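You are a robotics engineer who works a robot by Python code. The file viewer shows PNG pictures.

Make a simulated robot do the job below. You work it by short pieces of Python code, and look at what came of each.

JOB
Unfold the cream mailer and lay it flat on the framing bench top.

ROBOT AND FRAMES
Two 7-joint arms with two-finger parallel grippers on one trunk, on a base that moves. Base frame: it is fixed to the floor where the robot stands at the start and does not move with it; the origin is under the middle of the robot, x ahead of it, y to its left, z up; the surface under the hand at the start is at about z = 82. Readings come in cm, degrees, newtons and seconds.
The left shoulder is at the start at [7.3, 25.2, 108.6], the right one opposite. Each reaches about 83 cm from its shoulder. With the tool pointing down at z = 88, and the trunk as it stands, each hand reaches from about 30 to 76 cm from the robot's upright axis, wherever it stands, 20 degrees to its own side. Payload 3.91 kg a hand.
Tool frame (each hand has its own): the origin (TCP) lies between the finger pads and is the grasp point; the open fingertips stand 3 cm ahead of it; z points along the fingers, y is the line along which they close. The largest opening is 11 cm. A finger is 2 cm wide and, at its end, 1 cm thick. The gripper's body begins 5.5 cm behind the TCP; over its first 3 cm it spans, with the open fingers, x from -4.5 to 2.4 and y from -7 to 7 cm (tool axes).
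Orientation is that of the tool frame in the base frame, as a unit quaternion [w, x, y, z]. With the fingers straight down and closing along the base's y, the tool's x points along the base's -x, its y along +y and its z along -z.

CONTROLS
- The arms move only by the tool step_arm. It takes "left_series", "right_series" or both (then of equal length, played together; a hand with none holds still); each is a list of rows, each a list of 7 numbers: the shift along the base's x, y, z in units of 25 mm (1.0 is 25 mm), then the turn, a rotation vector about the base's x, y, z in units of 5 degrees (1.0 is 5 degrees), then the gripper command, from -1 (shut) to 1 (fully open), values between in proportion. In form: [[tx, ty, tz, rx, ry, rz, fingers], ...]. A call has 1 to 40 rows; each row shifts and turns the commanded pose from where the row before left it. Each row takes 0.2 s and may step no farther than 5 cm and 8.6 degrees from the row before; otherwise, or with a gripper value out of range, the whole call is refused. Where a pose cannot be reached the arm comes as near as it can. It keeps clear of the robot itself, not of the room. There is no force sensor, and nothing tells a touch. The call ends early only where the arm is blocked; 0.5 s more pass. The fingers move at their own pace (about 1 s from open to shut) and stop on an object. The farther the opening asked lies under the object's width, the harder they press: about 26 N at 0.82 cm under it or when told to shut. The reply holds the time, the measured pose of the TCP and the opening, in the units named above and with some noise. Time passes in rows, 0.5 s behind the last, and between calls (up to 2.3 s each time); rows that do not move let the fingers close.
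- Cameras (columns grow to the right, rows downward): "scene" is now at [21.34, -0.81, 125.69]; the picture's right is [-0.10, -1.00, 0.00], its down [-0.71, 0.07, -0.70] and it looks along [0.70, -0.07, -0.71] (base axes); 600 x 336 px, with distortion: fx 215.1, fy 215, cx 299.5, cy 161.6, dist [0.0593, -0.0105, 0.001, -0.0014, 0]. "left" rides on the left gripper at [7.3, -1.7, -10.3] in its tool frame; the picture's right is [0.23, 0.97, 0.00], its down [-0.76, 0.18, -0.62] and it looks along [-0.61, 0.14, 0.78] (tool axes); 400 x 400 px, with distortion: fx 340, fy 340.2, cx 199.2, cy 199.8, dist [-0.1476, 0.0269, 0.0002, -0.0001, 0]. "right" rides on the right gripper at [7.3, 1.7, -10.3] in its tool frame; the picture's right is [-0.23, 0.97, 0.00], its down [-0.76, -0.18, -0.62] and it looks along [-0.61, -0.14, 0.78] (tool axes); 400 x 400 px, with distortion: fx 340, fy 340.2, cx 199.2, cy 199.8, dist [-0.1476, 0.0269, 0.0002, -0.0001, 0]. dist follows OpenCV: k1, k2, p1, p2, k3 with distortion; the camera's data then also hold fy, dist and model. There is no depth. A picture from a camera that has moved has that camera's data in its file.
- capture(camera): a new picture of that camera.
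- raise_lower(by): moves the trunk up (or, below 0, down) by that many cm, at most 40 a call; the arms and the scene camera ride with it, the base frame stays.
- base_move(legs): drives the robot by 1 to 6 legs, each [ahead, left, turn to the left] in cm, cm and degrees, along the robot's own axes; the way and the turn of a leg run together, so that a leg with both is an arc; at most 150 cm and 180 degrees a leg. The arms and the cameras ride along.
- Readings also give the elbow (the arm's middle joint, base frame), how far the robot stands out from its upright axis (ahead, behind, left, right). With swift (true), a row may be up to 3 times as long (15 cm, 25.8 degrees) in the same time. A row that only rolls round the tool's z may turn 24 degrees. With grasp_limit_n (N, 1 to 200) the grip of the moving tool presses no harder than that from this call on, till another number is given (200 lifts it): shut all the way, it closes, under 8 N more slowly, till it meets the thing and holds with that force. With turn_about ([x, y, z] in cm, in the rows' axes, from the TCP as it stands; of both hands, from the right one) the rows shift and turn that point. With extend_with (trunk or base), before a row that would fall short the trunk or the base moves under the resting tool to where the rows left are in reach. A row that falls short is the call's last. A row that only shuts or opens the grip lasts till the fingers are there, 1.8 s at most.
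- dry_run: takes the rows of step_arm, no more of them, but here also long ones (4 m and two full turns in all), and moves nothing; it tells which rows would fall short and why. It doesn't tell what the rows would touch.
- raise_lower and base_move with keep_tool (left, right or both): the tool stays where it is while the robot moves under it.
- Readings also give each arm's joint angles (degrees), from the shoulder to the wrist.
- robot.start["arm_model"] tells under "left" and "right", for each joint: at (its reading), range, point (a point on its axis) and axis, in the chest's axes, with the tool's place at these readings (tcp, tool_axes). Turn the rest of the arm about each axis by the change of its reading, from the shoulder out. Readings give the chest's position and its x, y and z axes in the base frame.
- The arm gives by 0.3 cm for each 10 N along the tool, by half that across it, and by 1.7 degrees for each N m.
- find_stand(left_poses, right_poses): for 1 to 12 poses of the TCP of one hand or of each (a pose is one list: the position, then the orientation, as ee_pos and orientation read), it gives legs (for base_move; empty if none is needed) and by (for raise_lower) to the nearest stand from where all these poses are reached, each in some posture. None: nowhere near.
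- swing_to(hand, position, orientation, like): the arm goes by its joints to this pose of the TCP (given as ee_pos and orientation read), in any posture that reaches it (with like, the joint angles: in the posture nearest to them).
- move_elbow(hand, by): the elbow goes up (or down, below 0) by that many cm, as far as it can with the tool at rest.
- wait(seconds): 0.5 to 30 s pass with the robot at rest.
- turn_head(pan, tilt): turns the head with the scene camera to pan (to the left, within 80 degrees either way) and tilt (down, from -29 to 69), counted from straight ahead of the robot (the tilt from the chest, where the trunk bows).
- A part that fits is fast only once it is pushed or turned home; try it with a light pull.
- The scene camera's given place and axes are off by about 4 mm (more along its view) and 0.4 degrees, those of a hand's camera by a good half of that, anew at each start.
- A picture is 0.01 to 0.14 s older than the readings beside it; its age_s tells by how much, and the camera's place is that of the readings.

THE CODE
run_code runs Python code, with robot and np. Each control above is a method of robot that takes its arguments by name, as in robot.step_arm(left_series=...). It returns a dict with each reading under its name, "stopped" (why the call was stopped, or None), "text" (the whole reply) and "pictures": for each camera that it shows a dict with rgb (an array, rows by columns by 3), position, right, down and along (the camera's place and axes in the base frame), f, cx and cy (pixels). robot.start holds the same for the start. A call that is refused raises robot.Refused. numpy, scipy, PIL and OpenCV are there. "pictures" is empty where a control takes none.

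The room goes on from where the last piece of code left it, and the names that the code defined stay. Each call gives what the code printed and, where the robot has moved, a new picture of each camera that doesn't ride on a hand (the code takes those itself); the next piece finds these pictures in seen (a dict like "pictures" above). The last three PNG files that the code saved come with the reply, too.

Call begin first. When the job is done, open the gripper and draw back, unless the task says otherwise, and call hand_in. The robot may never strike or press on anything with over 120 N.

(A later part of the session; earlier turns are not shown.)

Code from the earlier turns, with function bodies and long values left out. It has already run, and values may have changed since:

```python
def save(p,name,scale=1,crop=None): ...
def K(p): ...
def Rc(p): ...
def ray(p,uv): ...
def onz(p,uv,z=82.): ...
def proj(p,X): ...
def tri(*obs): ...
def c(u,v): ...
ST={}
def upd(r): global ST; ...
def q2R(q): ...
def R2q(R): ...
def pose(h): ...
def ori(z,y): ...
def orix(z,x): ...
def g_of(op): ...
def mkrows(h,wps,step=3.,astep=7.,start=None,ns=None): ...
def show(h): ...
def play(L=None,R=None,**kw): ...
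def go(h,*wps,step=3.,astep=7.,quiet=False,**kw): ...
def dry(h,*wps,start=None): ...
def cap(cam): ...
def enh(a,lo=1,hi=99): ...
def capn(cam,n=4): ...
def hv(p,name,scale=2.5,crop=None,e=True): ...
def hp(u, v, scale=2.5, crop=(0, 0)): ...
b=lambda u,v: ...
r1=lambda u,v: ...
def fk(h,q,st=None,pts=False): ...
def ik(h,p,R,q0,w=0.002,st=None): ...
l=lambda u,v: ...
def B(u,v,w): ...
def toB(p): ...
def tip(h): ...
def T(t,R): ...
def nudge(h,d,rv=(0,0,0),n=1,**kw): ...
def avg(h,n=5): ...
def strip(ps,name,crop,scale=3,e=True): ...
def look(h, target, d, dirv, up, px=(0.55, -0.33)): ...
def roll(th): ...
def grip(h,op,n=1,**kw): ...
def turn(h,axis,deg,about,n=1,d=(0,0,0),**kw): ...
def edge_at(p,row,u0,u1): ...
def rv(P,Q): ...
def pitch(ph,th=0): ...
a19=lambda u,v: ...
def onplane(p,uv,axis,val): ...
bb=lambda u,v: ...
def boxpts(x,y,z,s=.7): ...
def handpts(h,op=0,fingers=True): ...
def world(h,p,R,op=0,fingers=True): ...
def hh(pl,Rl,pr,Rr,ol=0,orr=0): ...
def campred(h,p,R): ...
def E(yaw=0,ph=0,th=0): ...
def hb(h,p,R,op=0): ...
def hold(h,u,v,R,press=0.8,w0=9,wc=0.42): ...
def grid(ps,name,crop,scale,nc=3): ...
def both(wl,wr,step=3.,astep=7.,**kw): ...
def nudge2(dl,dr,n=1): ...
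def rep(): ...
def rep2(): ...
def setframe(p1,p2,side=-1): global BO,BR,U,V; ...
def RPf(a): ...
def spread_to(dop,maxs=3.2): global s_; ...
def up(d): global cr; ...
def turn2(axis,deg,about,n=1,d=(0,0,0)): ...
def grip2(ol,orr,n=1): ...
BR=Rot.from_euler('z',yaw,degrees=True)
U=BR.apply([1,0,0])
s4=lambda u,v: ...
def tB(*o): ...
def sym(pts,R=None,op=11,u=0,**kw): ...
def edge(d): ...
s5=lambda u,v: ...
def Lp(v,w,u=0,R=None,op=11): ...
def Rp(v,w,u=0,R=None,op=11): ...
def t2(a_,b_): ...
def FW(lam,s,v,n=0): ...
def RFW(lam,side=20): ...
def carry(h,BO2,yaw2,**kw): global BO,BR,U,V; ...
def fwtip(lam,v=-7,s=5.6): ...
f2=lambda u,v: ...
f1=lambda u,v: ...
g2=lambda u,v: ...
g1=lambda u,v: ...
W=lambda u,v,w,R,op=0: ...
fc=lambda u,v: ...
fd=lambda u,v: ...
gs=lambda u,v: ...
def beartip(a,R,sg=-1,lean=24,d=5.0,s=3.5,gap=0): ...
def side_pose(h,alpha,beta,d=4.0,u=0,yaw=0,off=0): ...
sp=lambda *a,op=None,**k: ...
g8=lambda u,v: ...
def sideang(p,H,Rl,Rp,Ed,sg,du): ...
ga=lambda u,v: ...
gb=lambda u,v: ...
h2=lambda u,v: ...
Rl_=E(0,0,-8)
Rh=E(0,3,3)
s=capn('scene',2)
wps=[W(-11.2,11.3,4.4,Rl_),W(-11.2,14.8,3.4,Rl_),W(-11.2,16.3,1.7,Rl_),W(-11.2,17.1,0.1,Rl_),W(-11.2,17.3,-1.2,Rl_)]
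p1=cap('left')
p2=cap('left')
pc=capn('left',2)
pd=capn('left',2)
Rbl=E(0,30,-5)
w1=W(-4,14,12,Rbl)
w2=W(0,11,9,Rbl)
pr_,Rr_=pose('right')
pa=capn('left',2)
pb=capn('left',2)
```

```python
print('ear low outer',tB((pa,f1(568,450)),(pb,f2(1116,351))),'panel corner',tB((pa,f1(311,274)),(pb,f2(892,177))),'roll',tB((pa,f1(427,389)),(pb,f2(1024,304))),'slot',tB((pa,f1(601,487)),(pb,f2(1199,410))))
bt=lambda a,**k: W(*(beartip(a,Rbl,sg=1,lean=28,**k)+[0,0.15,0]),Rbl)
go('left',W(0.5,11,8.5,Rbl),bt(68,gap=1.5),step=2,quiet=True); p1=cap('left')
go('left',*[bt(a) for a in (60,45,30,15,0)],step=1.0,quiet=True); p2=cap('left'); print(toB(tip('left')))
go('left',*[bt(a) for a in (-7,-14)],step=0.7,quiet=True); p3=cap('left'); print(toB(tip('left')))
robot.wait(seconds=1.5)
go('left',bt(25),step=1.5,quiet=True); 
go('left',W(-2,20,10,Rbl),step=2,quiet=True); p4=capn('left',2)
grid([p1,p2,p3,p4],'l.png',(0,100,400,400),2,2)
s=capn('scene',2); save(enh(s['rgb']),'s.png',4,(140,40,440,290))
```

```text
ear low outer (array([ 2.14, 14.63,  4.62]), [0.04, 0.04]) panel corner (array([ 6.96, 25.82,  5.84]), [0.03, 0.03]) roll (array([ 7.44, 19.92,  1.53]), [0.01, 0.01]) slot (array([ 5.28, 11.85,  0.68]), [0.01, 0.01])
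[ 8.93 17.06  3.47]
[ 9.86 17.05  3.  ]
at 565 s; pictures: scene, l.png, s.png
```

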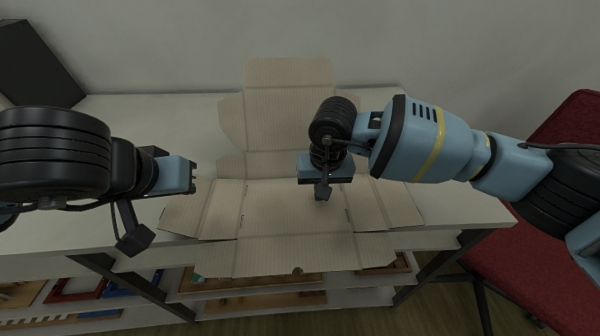

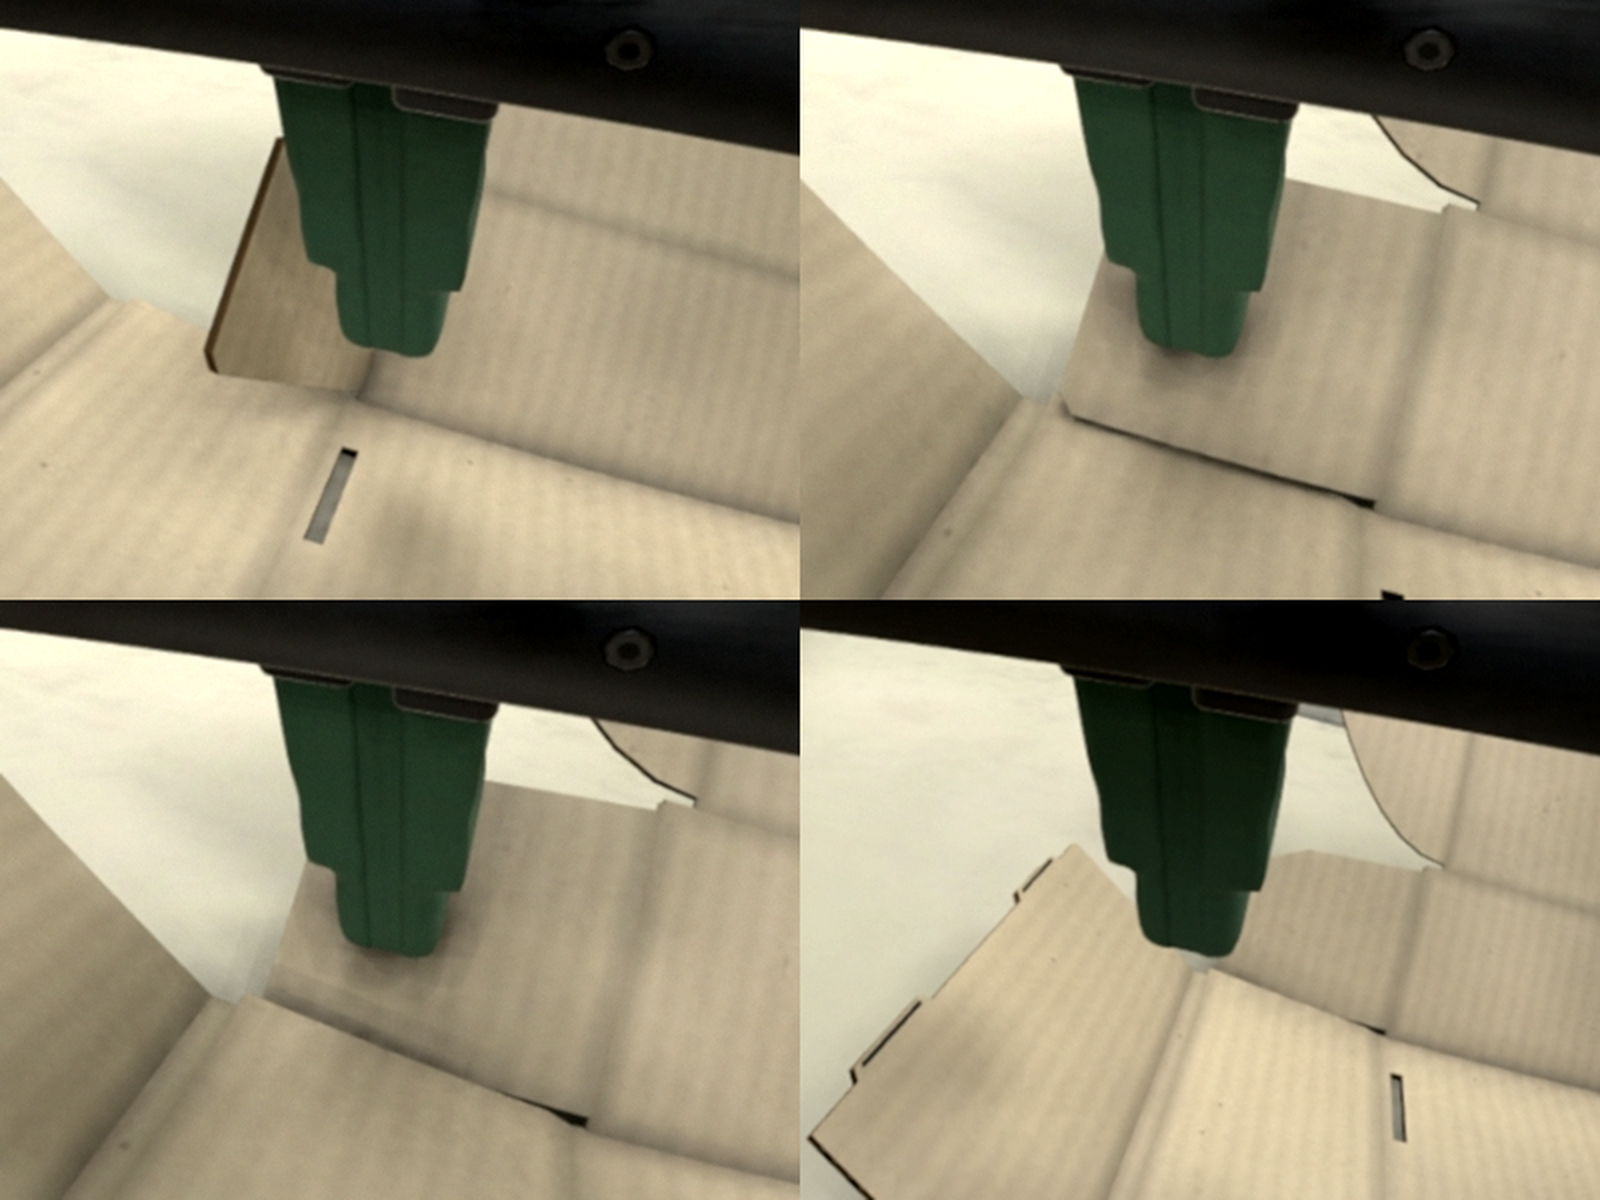

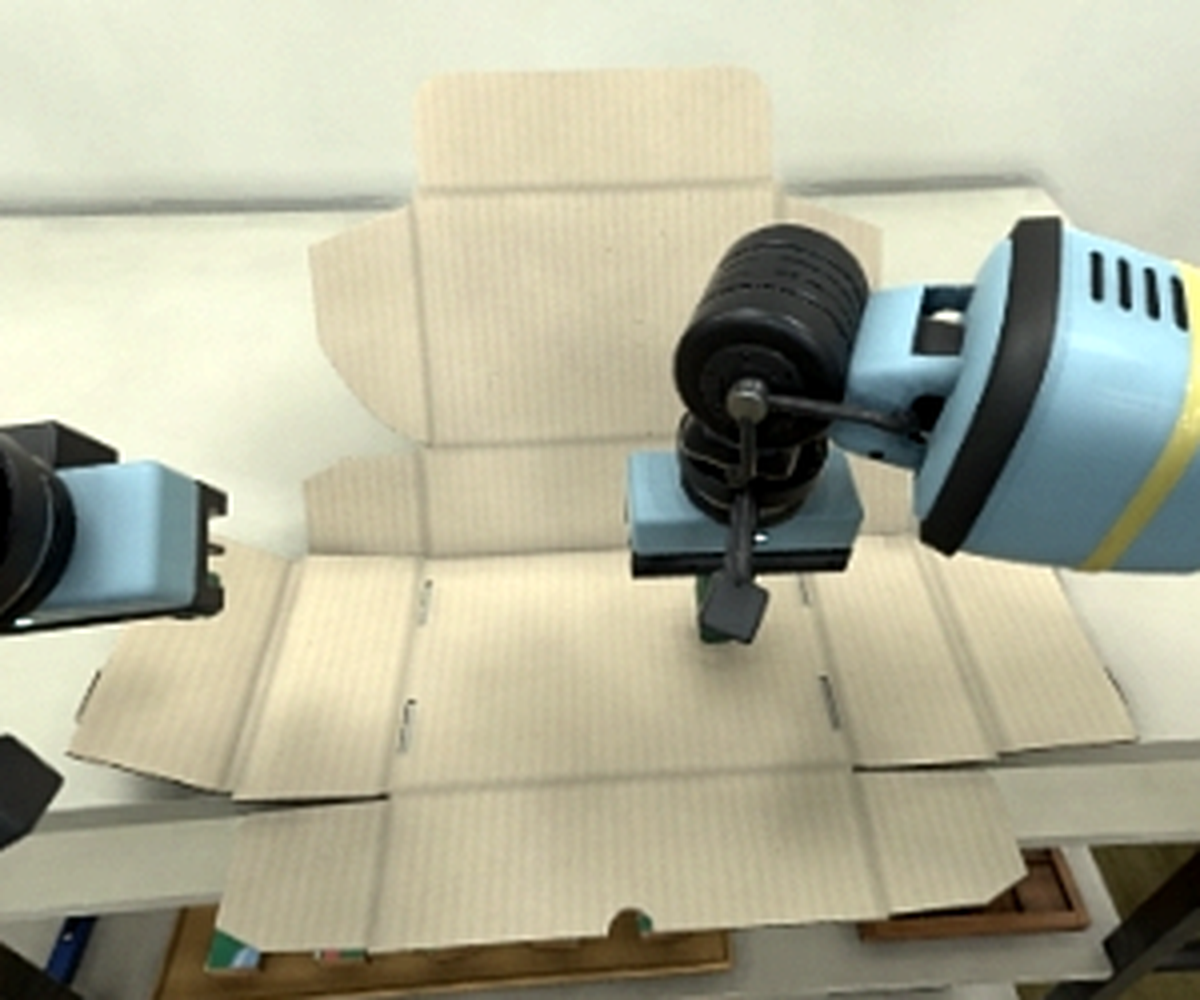

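```python
dry('left',sp('left',7,39,11),sp('left',7,39,3.3),sp('left',38,30,3.3),sp('left',64,12,3.3))
p0,R0=side_pose('left',7,39,11)
go('left',(p0+[0,0,5],R0,3.5),(p0,R0,3.5))
pa=capn('left',2); hv(pa,'l.png',2.5)
```

```text
every row is in reach
left p [49.47 32.19 92.14] z [ 0.06 -0.77 -0.63] y [-0.04  0.63 -0.78] open 3.54 j [106.9, 74.0, -80.2, 97.5, -45.6, 67.1, -164.6] elb [19.13, 56.37, 105.89]
at 567 s; pictures: scene, l.png
```

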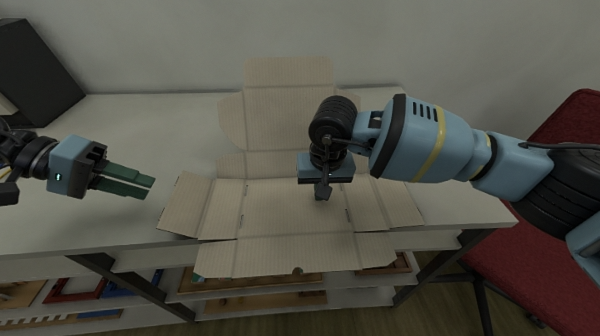

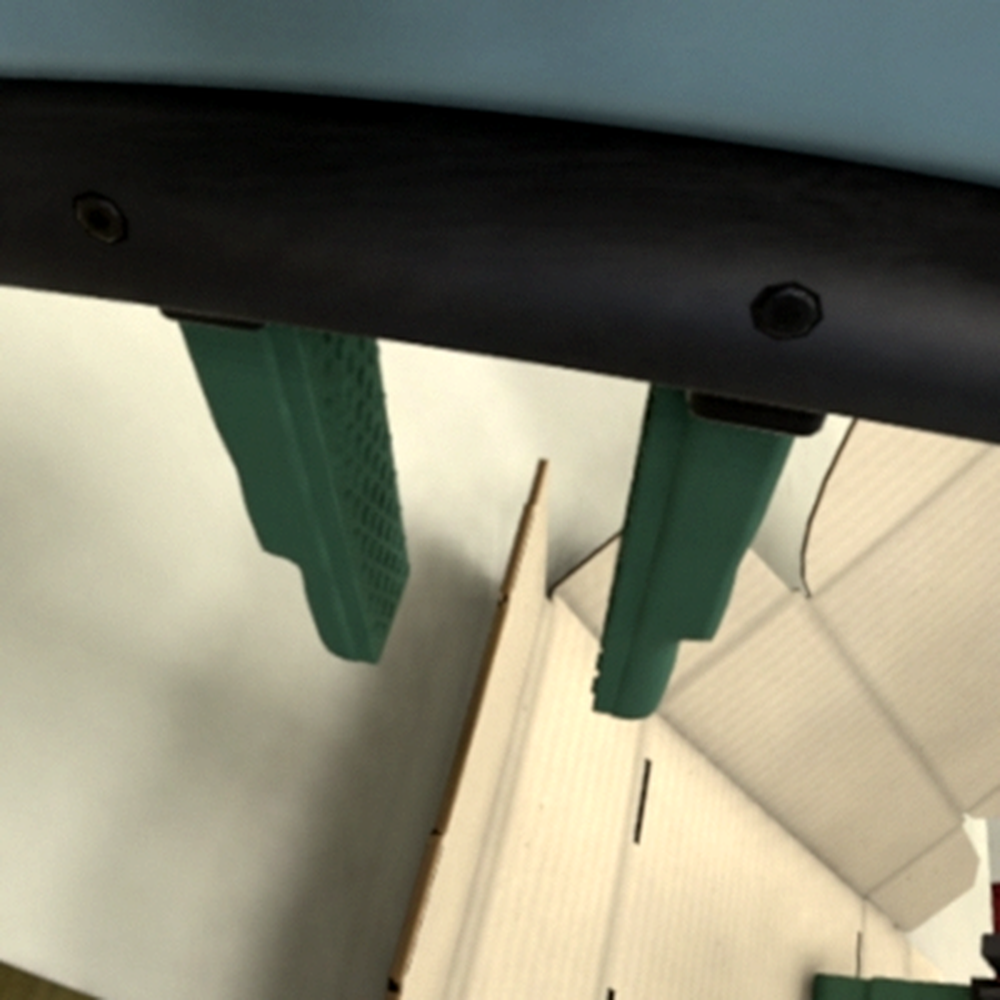

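```python
go('left',sp('left',7,39,8.5,op=2.4),sp('left',7,39,3.3,op=2.4),step=1.5,quiet=True)
grip('left',0.42); print(ST['left_opening'])
go('left',sp('left',22,35,3.3),sp('left',38,30,3.3),sp('left',50,24,3.3),sp('left',57,18,3.3),sp('left',64,12,3.3),step=0.8,astep=3)
robot.wait(seconds=4)
s1=capn('scene',2)
go('left',sp('left',52,28,3.3),sp('left',42,38,3.3),step=0.8,astep=4,quiet=True)
grip('left',4.5)
go('left',sp('left',36,38,11),step=2,quiet=True)
s2=capn('scene',3); pa=capn('left',2)
save(enh(np.concatenate([s1['rgb'][135:265,135:265],s2['rgb'][135:265,135:265]],1)),'s.png',6); hv(pa,'l.png',2)
```

```text
0.45
left p [50.07 23.44 90.35] z [ 0.06 -0.98 -0.21] y [-0.01  0.21 -0.98] open 0.48 j [68.2, 60.3, -43.4, 96.9, -37.6, 60.9, -172.4] elb [20.25, 53.08, 95.0]
at 580 s; pictures: scene, s.png, l.png
```

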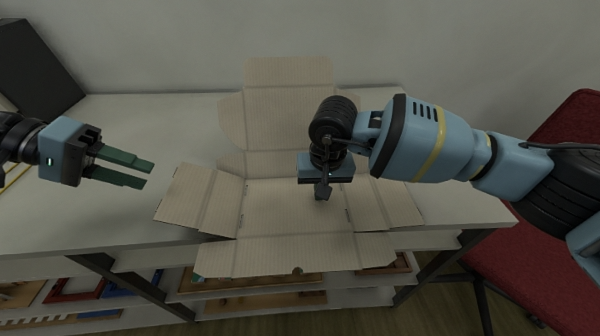

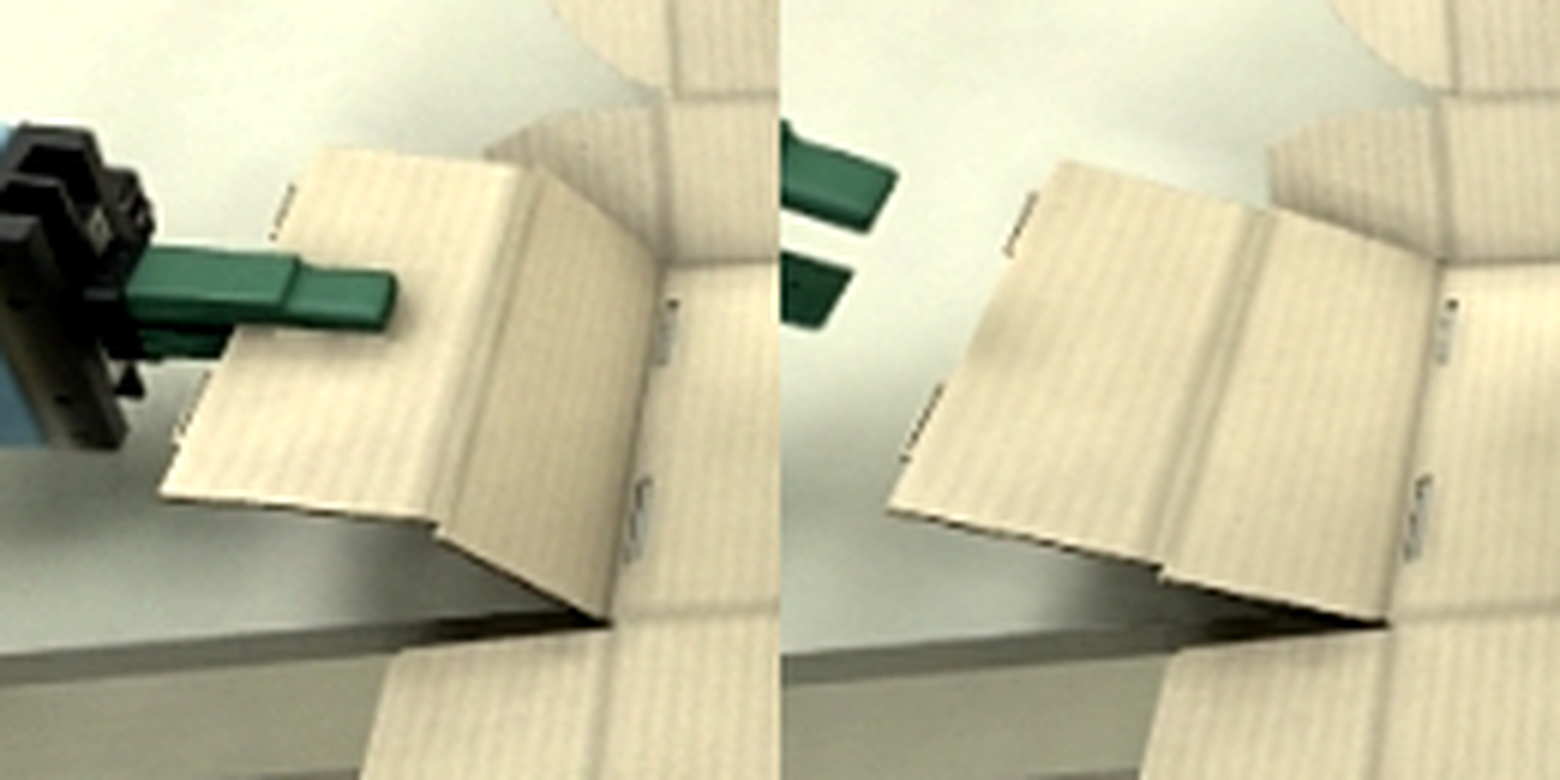

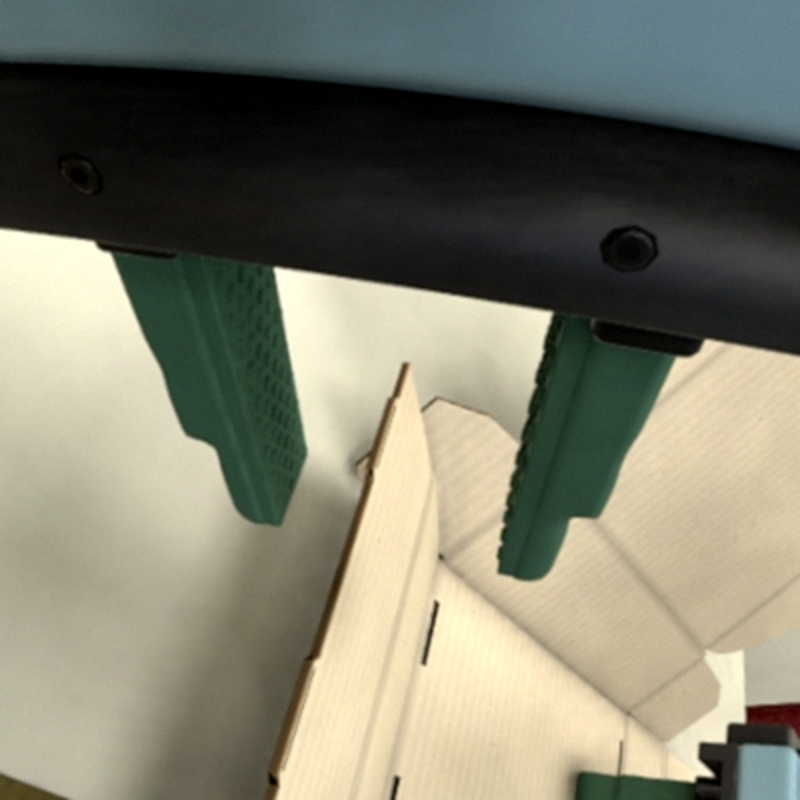

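```python
ka=lambda u,v:((u+.5)/6-.5+135,(v+.5)/6-.5+135); kb=lambda u,v:ka(u-780,v)
sideang(s2,kb(1383,620),kb(1160,576),kb(1163,565),kb(888,508),1,0.3)
sideang(s2,kb(1438,261),kb(1277,209),kb(1270,214),kb(1062,159),1,-0.3)
Rpl=E(0,3,-3)
p,R=pose('left')
go('left',(p+[0,0,6],R,0),W(0,17,12,Rpl),W(0,16.5,5.8,Rpl),quiet=True)
go('left',W(0,17.3,3,Rpl),W(0,17.9,1.0,Rpl),step=1,quiet=True)
t0=toB(tip('left')); nudge('left',[0,0,0.36-0.45-t0[2]],n=3); print(toB(tip('left')))
robot.wait(seconds=10); p1=cap('left')
go('left',W(0,17.9,6,Rpl),W(-3,24,11,E(0,25,-30)),quiet=True)
robot.wait(seconds=2)
s2=capn('scene',3); pa=capn('left',2)
save(enh(s2['rgb'][135:265,135:265]),'s.png',8); strip([p1,pa],'l.png',(0,100,400,400),2)
```

```text
hinge [-8.57 12.66  0.2 ] wall 34.1 (len 7.4) panel 35.6 (len 7.7) [-8.57 18.76  4.33] [-8.27 24.94  8.93]
hinge [ 7.74 12.68  0.2 ] wall 33.0 (len 7.0) panel 28.5 (len 7.7) [ 7.74 18.51  3.99] [ 7.44 25.47  7.69]
[ 0.25 17.79  0.42]
at 600 s; pictures: scene, s.png, l.png
```

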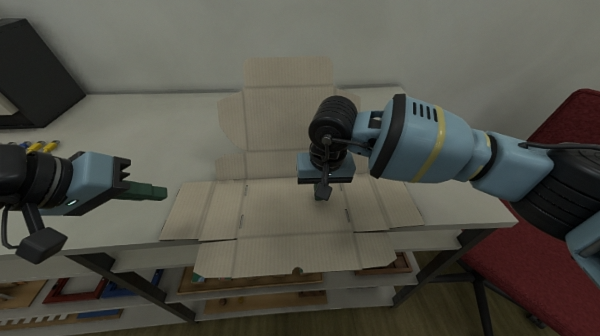

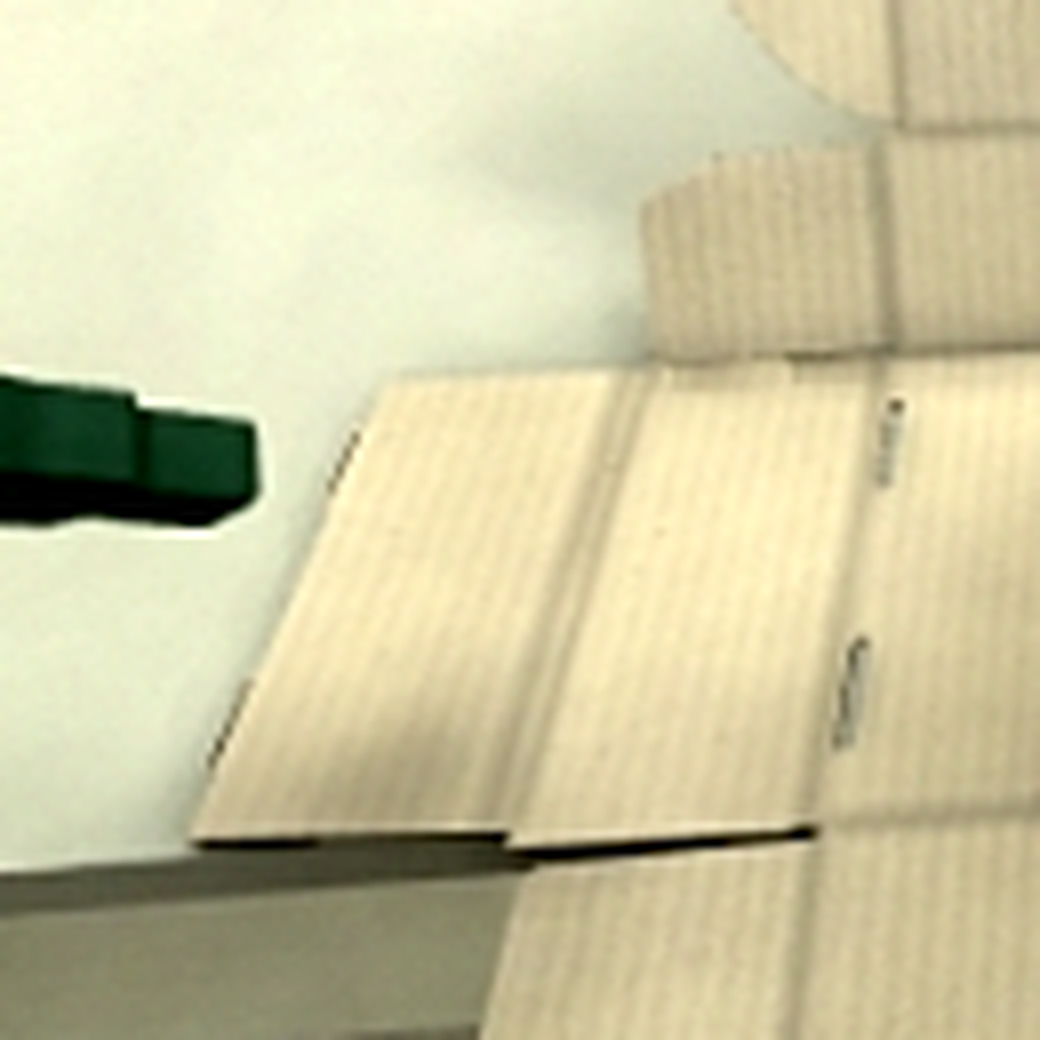

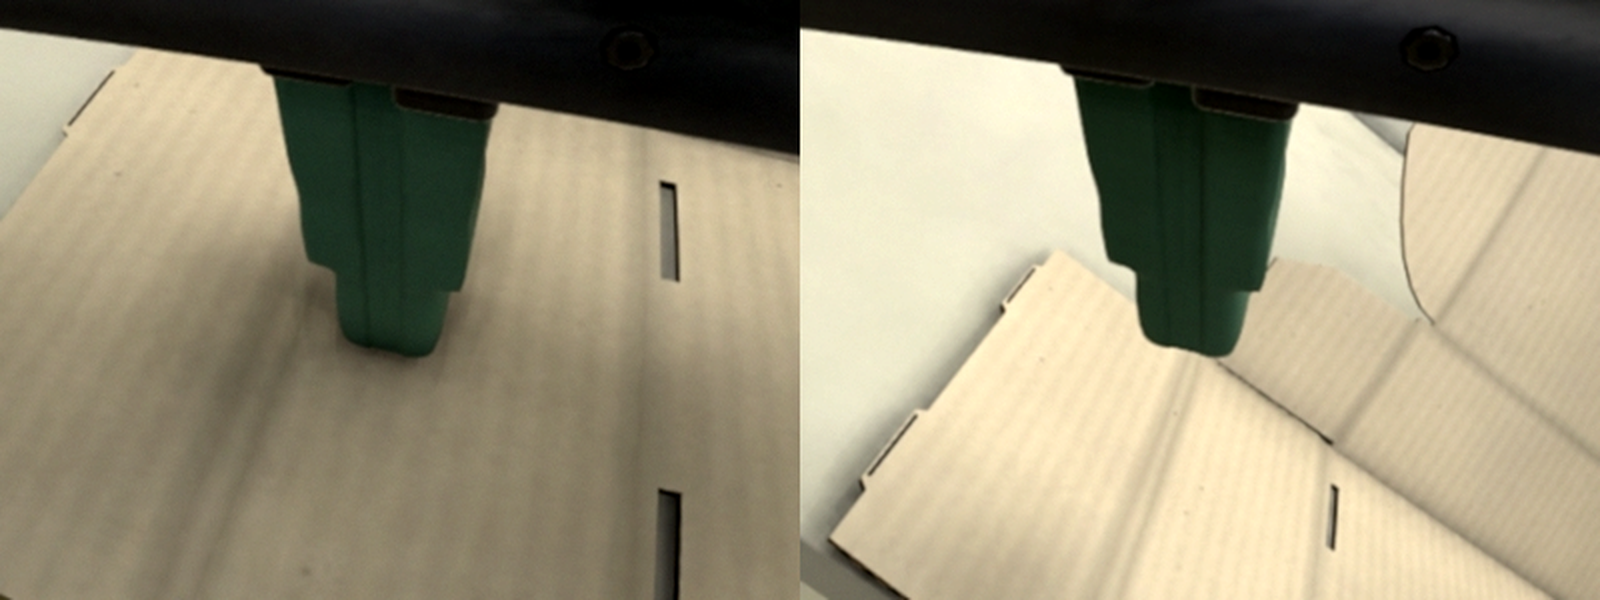

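```python
k8=lambda u,v:((u+.5)/8-.5+135,(v+.5)/8-.5+135)
sideang(s2,k8(808,826),k8(507,847),k8(510,832),k8(190,838),1,0.3)
sideang(s2,k8(878,358),k8(660,367),k8(650,372),k8(388,378),1,-0.3)
print(tB((pa,f2(1057,250)),(s2,k8(388,378))), tB((pa,f2(831,537)),(s2,k8(190,838))))
print(onplane(pa,f2(831,537),0,-7.55),onplane(pa,f2(1057,250),0,7.55))
```

```text
hinge [-8.55 12.57  0.2 ] wall 1.3 (len 7.5) panel 8.3 (len 7.3) [-8.55 20.02  0.36] [-8.25 27.17  1.61]
hinge [ 7.33 12.62  0.2 ] wall 1.2 (len 6.9) panel 3.1 (len 7.8) [ 7.33 19.48  0.35] [ 7.03 27.52  0.9 ]
(array([ 6.92, 27.44,  1.14]), [0.08, 0.08]) (array([-7.57, 27.65,  0.9 ]), [0.27, 0.27])
[-7.55 27.6   1.52] [ 7.55 27.48  0.73]
at 600 s; pictures: none, as the robot has not moved
```

```python
s=capn('scene',3)
print('bench back', [toB(onz(s,uv)).round(1) for uv in [(200,93),(100,94),(365,88)]], 'front',[toB(onz(s,uv)).round(1) for uv in [(100,251),(470,226)]])
print({k:v for k,v in ST.items() if k not in ('text','pictures')})
RL_=E(0,35,-6); RR_=E(0,35,6)
def edge_pose(R,v,ue,we,c=2.3,gap=0):
    M=(BR.inv()*R).as_matrix(); z=M[:,2]; fx=-M[:,0]
    t=np.array([ue,v,we])+z*c-fx*(1.0+gap)
    return W(*t,R)
for h,R,v in (('left',RL_,10),('right',RR_,-10)):
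    print(toB(edge_pose(R,v,-15.15,-0.4)[0]+R.apply([0,0,3])))
    dry(h,edge_pose(R,v,-15.15,12,gap=2.5),edge_pose(R,v,-15.15,-0.4,gap=2.5),edge_pose(R,v,-15.15,-0.4),edge_pose(R,v,-15.0,3.5),edge_pose(R,v,-3,3.5))
a=edge_pose(RL_,10,-15.15,-.4); b=edge_pose(RR_,-10,-15.15,-.4); print(hh(a[0],a[1],b[0],b[1]))
```

```text
bench back [array([55.4, 35.6,  0. ]), array([55.7, 72.8,  0. ]), array([ 55.5, -33.2,   0. ])] front [array([-8.8, 38.2,  0. ]), array([ -8.9, -37.4,   0. ])]
{'stopped': None, 't': 597.8, 'left_ee_pos': [45.3, 26.31, 94.76], 'left_orientation': [0.215, -0.087, 0.941, -0.246], 'left_opening': 0.01, 'left_joint angles': [98.7, 78.3, -63.2, 133.1, -97.1, 59.2, -114.0], 'left_elbow': [16.61, 57.43, 105.97], 'right_ee_pos': [52.99, -4.42, 85.35], 'right_orientation': [0.028, -0.035, 0.999, 0.024], 'right_opening': 0.04, 'right_joint angles': [110.3, 19.5, -82.9, 91.6, -101.8, 90.0, -113.0], 'right_elbow': [39.46, -33.24, 102.94], "left joints allow a turn about the tool's z of": [50.0, -280.0], 'trunk travel left (down, up)': [-34.7, 16.7], 'robot x, y, heading': [0.02, -0.23, 0.1], 'stands out': [57.2, 30.7, 64.4, 40.0], 'chest position': [5.57, 0.07, 109.29], 'chest axes': [[0.8583, -0.0002, -0.5131], [0.0001, 1.0, -0.0001], [0.5131, 0.0, 0.8583]], 'head pan, tilt': [0.0, 45.1]}
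[-14.65   9.74  -2.84]
left hand would fall short: row 1, 2, 3, 4, 5 (row 1: joint 4 at its end (1 is at the shoulder); short by 15.2 cm and 19.0 degrees; another posture of the arm reaches the last pose; with extend_with the robot looks for a place from which the rows are in reach)
[-14.65  -9.74  -2.84]
right hand would fall short: row 1, 2, 3, 4 (row 1: joint 4 at its end (1 is at the shoulder); short by 4.3 cm and 6.0 degrees; another posture of the arm reaches the last pose; with extend_with the robot looks for a place from which the rows are in reach)
6.7
at 600 s; pictures: scene
```

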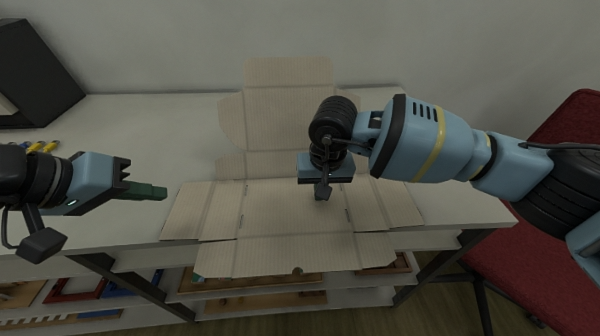

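```python
nudge('right',[0,0,3],n=3)
go('right',W(-3,-18,10,E(0,15,15)),quiet=True)
go('left',W(-3,18,10,E(0,15,-15)),quiet=True)
r=upd(robot.raise_lower(by=15)); print(r['chest position'],r['chest axes'],r['stands out']); show('left'); show('right')
RL_=E(0,27,-8); RR_=E(0,27,8)
for h,R,v in (('left',RL_,10.5),('right',RR_,-10.5)):
    dry(h,edge_pose(R,v,-8,8,gap=2.0),edge_pose(R,v,-15.15,4.5,gap=2.0),edge_pose(R,v,-15.15,-0.4,gap=2.0),edge_pose(R,v,-15.15,-0.4),edge_pose(R,v,-15.0,3.5),edge_pose(R,v,-3,3.5))
```

```text
[0.07, -0.03, 124.76] [[0.9792, 0.0, -0.2027], [0.0, 1.0, 0.0], [0.2027, 0.0, 0.9792]] [52.3, 28.0, 56.0, 54.2]
left p [ 46.66  19.53 109.6 ] z [ 0.28 -0.23 -0.93] y [-0.06  0.96 -0.26] open 0.01 j [83.8, 48.8, -62.1, 115.0, -103.2, 88.2, -112.7] elb [25.22, 48.44, 118.32]
right p [ 49.19 -17.73 109.8 ] z [ 0.24  0.27 -0.93] y [-0.07  0.96  0.26] open 0.04 j [86.5, 44.5, -64.5, 106.9, -100.0, 86.3, -123.4] elb [27.16, -46.38, 118.78]
every row is in reach
every row is in reach
at 606 s; pictures: scene
```

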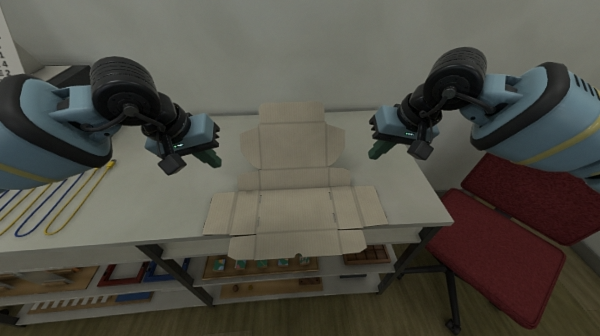

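```python
EL=lambda ue,we,**k: edge_pose(RL_,10.2,ue,we,**k); ER=lambda ue,we,**k: edge_pose(RR_,-10.2,ue,we,**k)
both([EL(-10,12,gap=2),EL(-15.15,4.5,gap=2),EL(-15.15,-0.3,gap=1.5)],[ER(-10,12,gap=2),ER(-15.15,4.5,gap=2),ER(-15.15,-0.3,gap=1.5)],step=2.5)
show('left'); show('right')
pl=capn('left',2); pr=capn('right',2); strip([pl,pr],'h.png',(0,100,400,400),2)
```

```text
left p [33.29 10.13 81.52] z [ 0.46 -0.1  -0.88] y [-0.07  0.99 -0.15] open 0.01 j [63.6, 35.0, -102.6, 120.4, -163.7, 76.4, -74.4] elb [24.3, 42.0, 106.05]
right p [34.66 -9.9  81.25] z [ 0.45  0.15 -0.88] y [-0.07  0.99  0.14] open 0.04 j [55.6, 36.9, -91.9, 118.4, -163.6, 72.6, -90.7] elb [21.5, -42.8, 104.04]
at 609 s; pictures: scene, h.png
```

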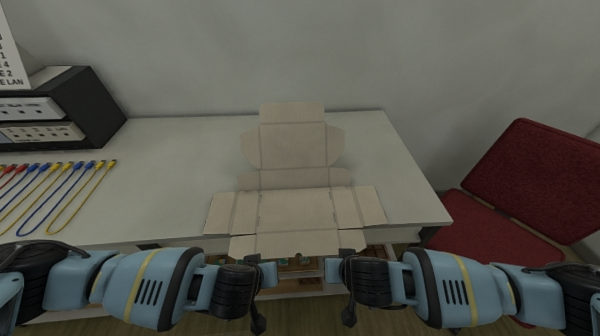

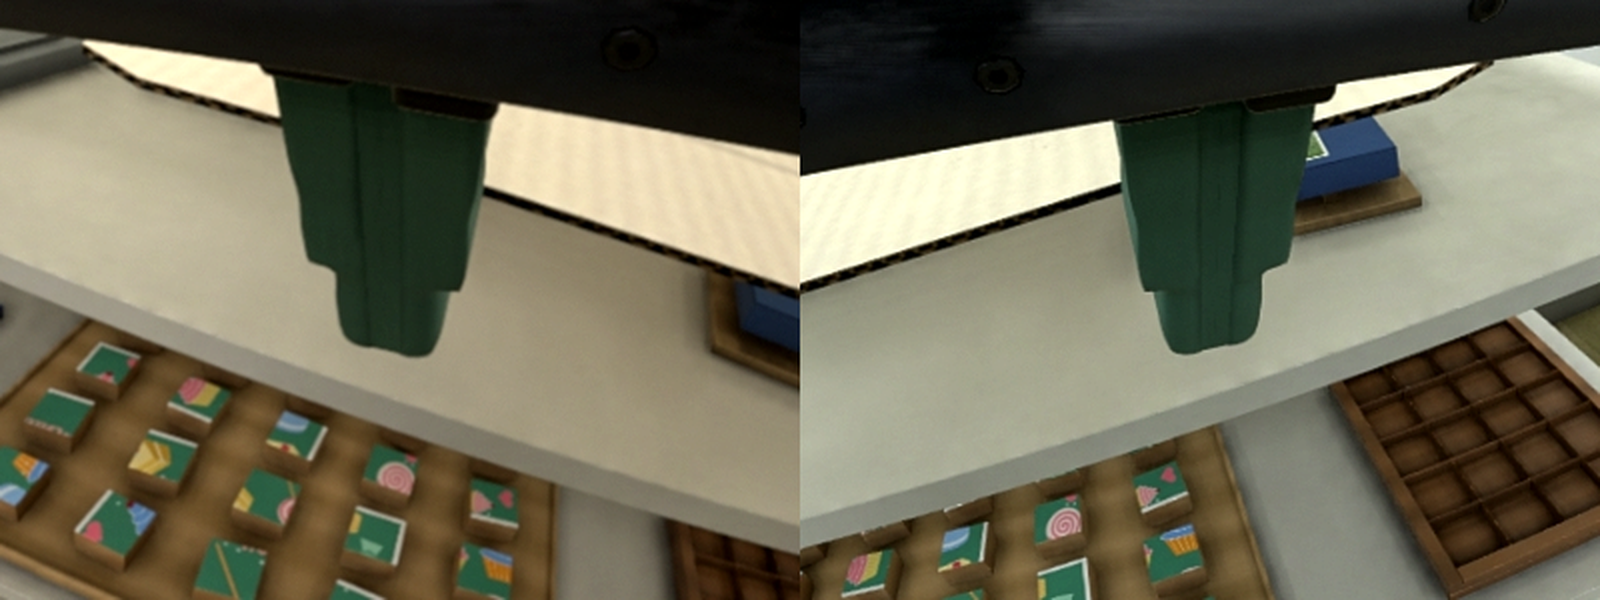

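```python
for uv in [(500,190),(780,283),(150,85),(270,119)]: print('L',onplane(pl,f1(*uv),0,-15.2))
for uv in [(820,277),(1110,187),(1330,121),(1430,93)]: print('R',onplane(pr,f2(*uv),0,-15.2))
both([EL(-15.15,-0.3,gap=-0.1)],[ER(-15.15,-0.3,gap=-0.1)],step=0.6)
q1=cap('left'),cap('right')
both([EL(-15.0,1.5,gap=-0.1),EL(-14.7,3.5,gap=-0.1)],[ER(-15.0,1.5,gap=-0.1),ER(-14.7,3.5,gap=-0.1)],step=0.6)
print(toB(tip('left')),toB(tip('right')))
q2=cap('left'),cap('right')
grid([*q1,*q2],'h.png',(0,100,400,400),2,2)
```

```text
L [-15.2    8.33  -0.22]
L [-15.2    1.8   -0.28]
L [-15.2   16.71  -0.34]
L [-15.2   13.68  -0.26]
R [-15.2   -1.86  -0.59]
R [-15.2   -8.55  -0.65]
R [-15.2  -13.68  -0.71]
R [-15.2  -16.19  -0.78]
[-14.54   9.86   1.04] [-14.5   -9.83   1.1 ]
at 612 s; pictures: scene, h.png
```

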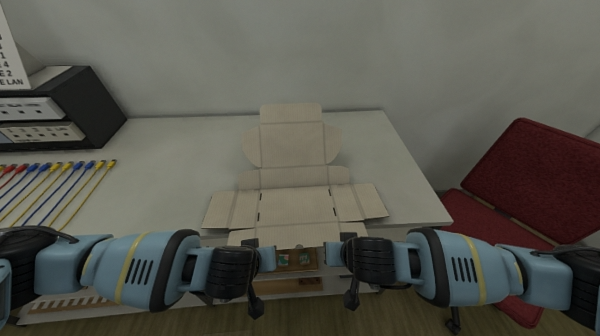

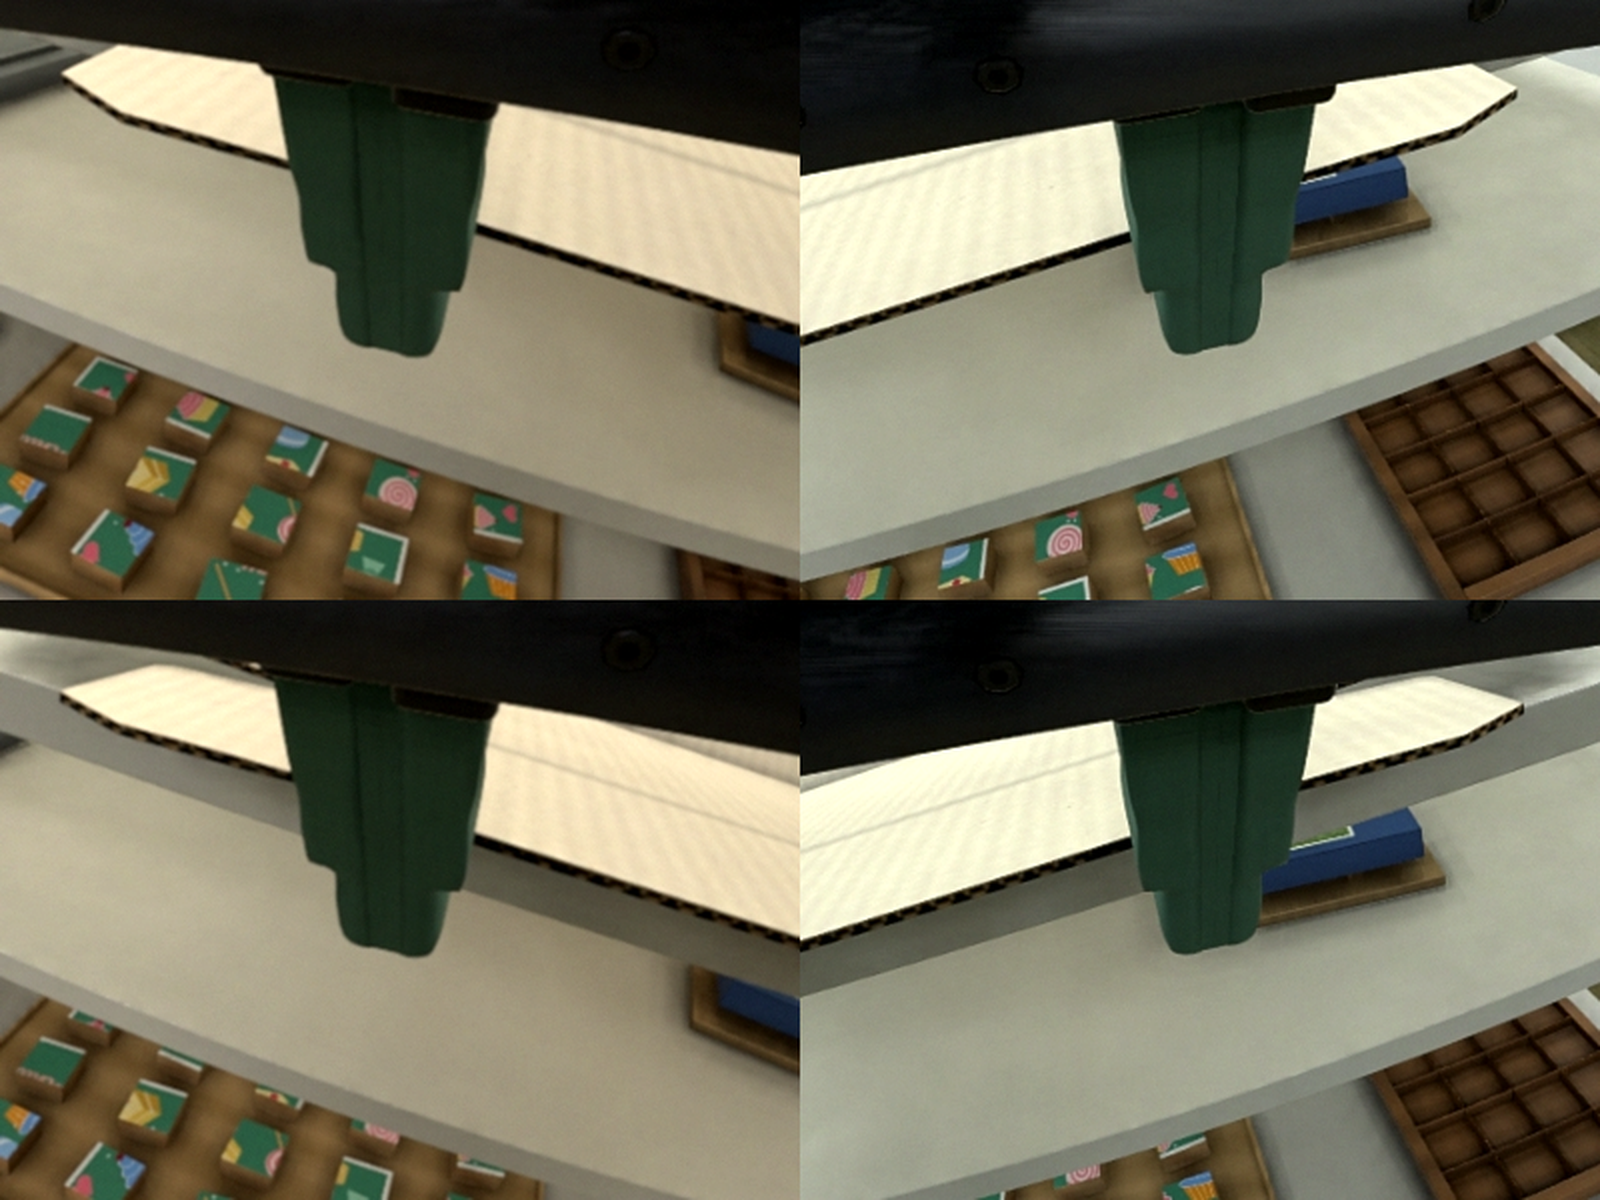

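```python
print([round(world(h,*pose(h),0)[:,2].min()-82,2) for h in ('left','right')])
nudge2(U*4,U*4,5)
q1=cap('left'),cap('right')
print(toB(tip('left')),toB(tip('right')))
nudge2(U*7.6,U*7.6,9)
print(toB(tip('left')),toB(tip('right')))
q2=cap('left'),cap('right')
grid([*q1,*q2],'h.png',(0,100,400,400),2,2)
```

```text
[np.float64(0.44), np.float64(0.52)]
[-10.42   9.86   1.05] [-10.46  -9.89   1.23]
[-3.01  9.98  1.04] [-2.73 -9.75  0.92]
at 616 s; pictures: scene, h.png
```

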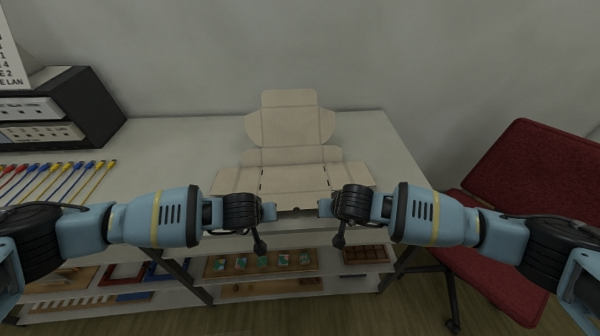

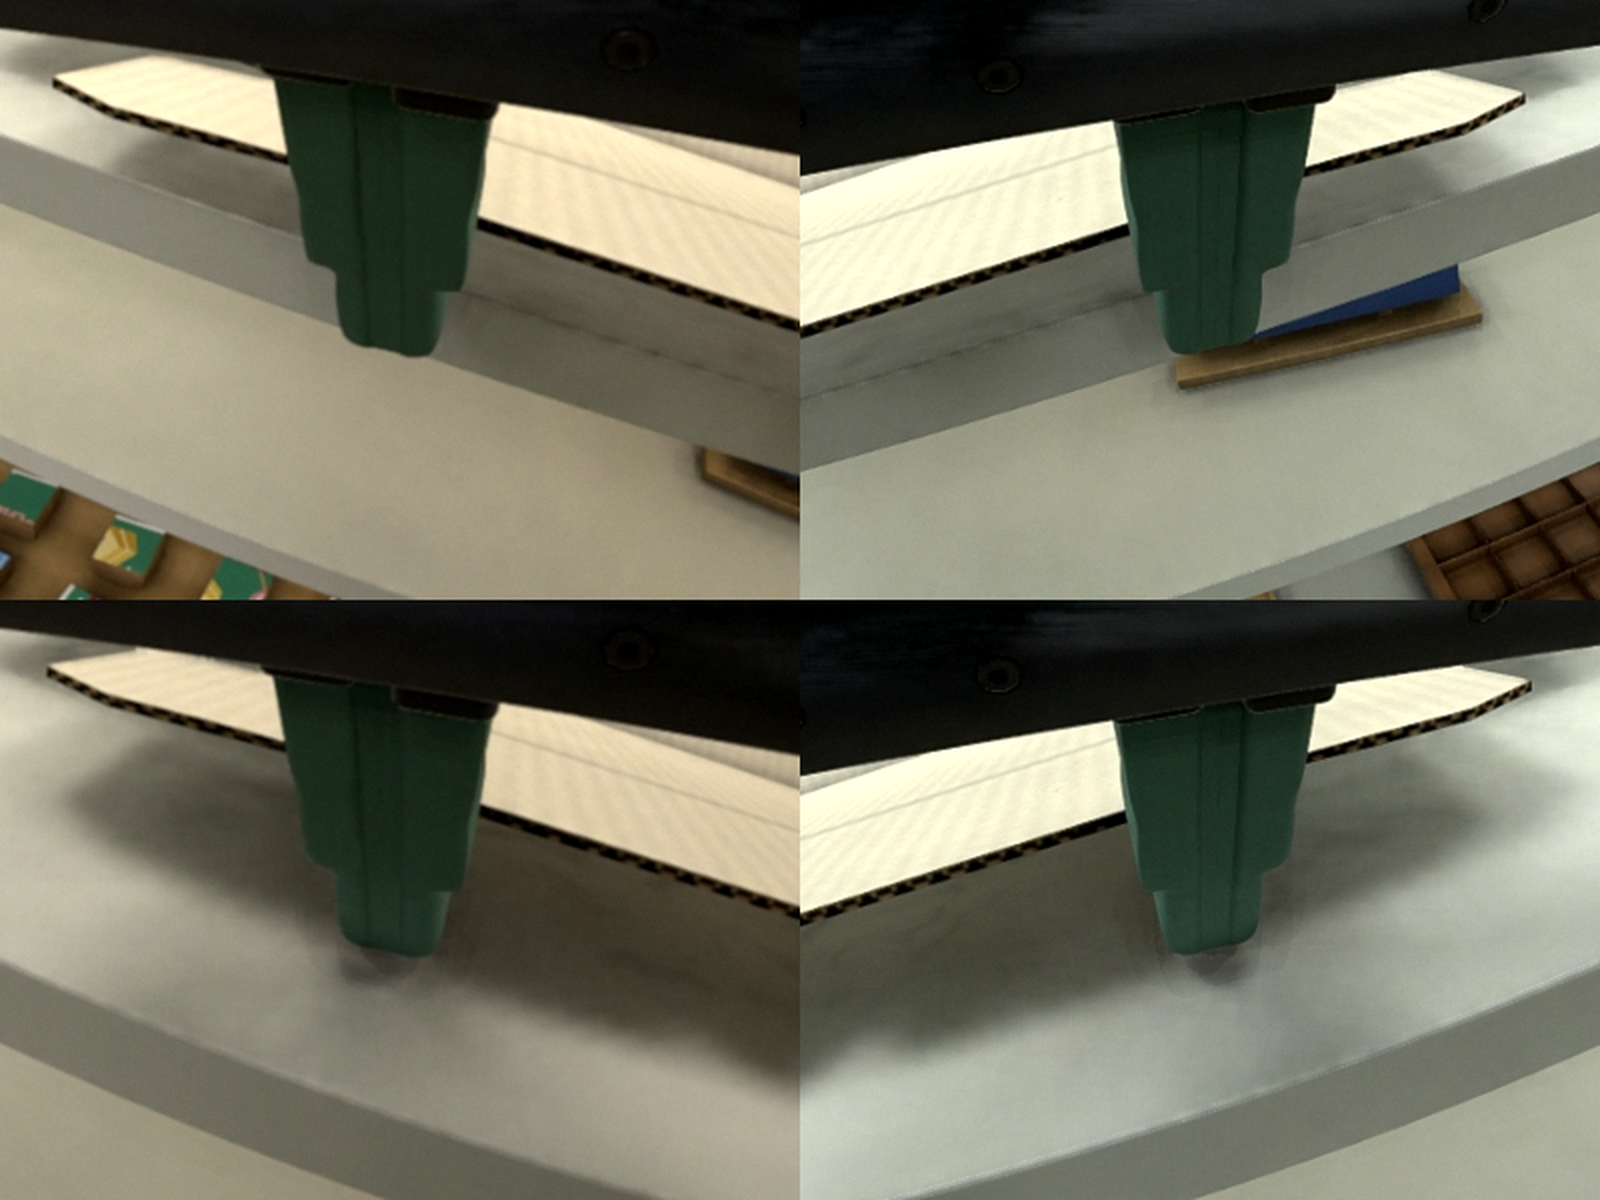

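```python
nudge2(-U*4,-U*4,12)
q1=capn('left',2),capn('right',2)
strip(q1,'h.png',(0,100,400,400),2)
print(toB(tip('left')),toB(tip('right')))
both([W(-7,11,8,RL_),W(0,24,14,E(0,15,-15))],[W(-7,-11,8,RR_),W(0,-24,14,E(0,15,15))])
s=capn('scene',3); save(enh(s['rgb']),'s.png',5,(180,70,440,260))
```

```text
[-6.88  9.94  1.03] [-6.83 -9.86  1.02]
at 621 s; pictures: scene, h.png, s.png
```

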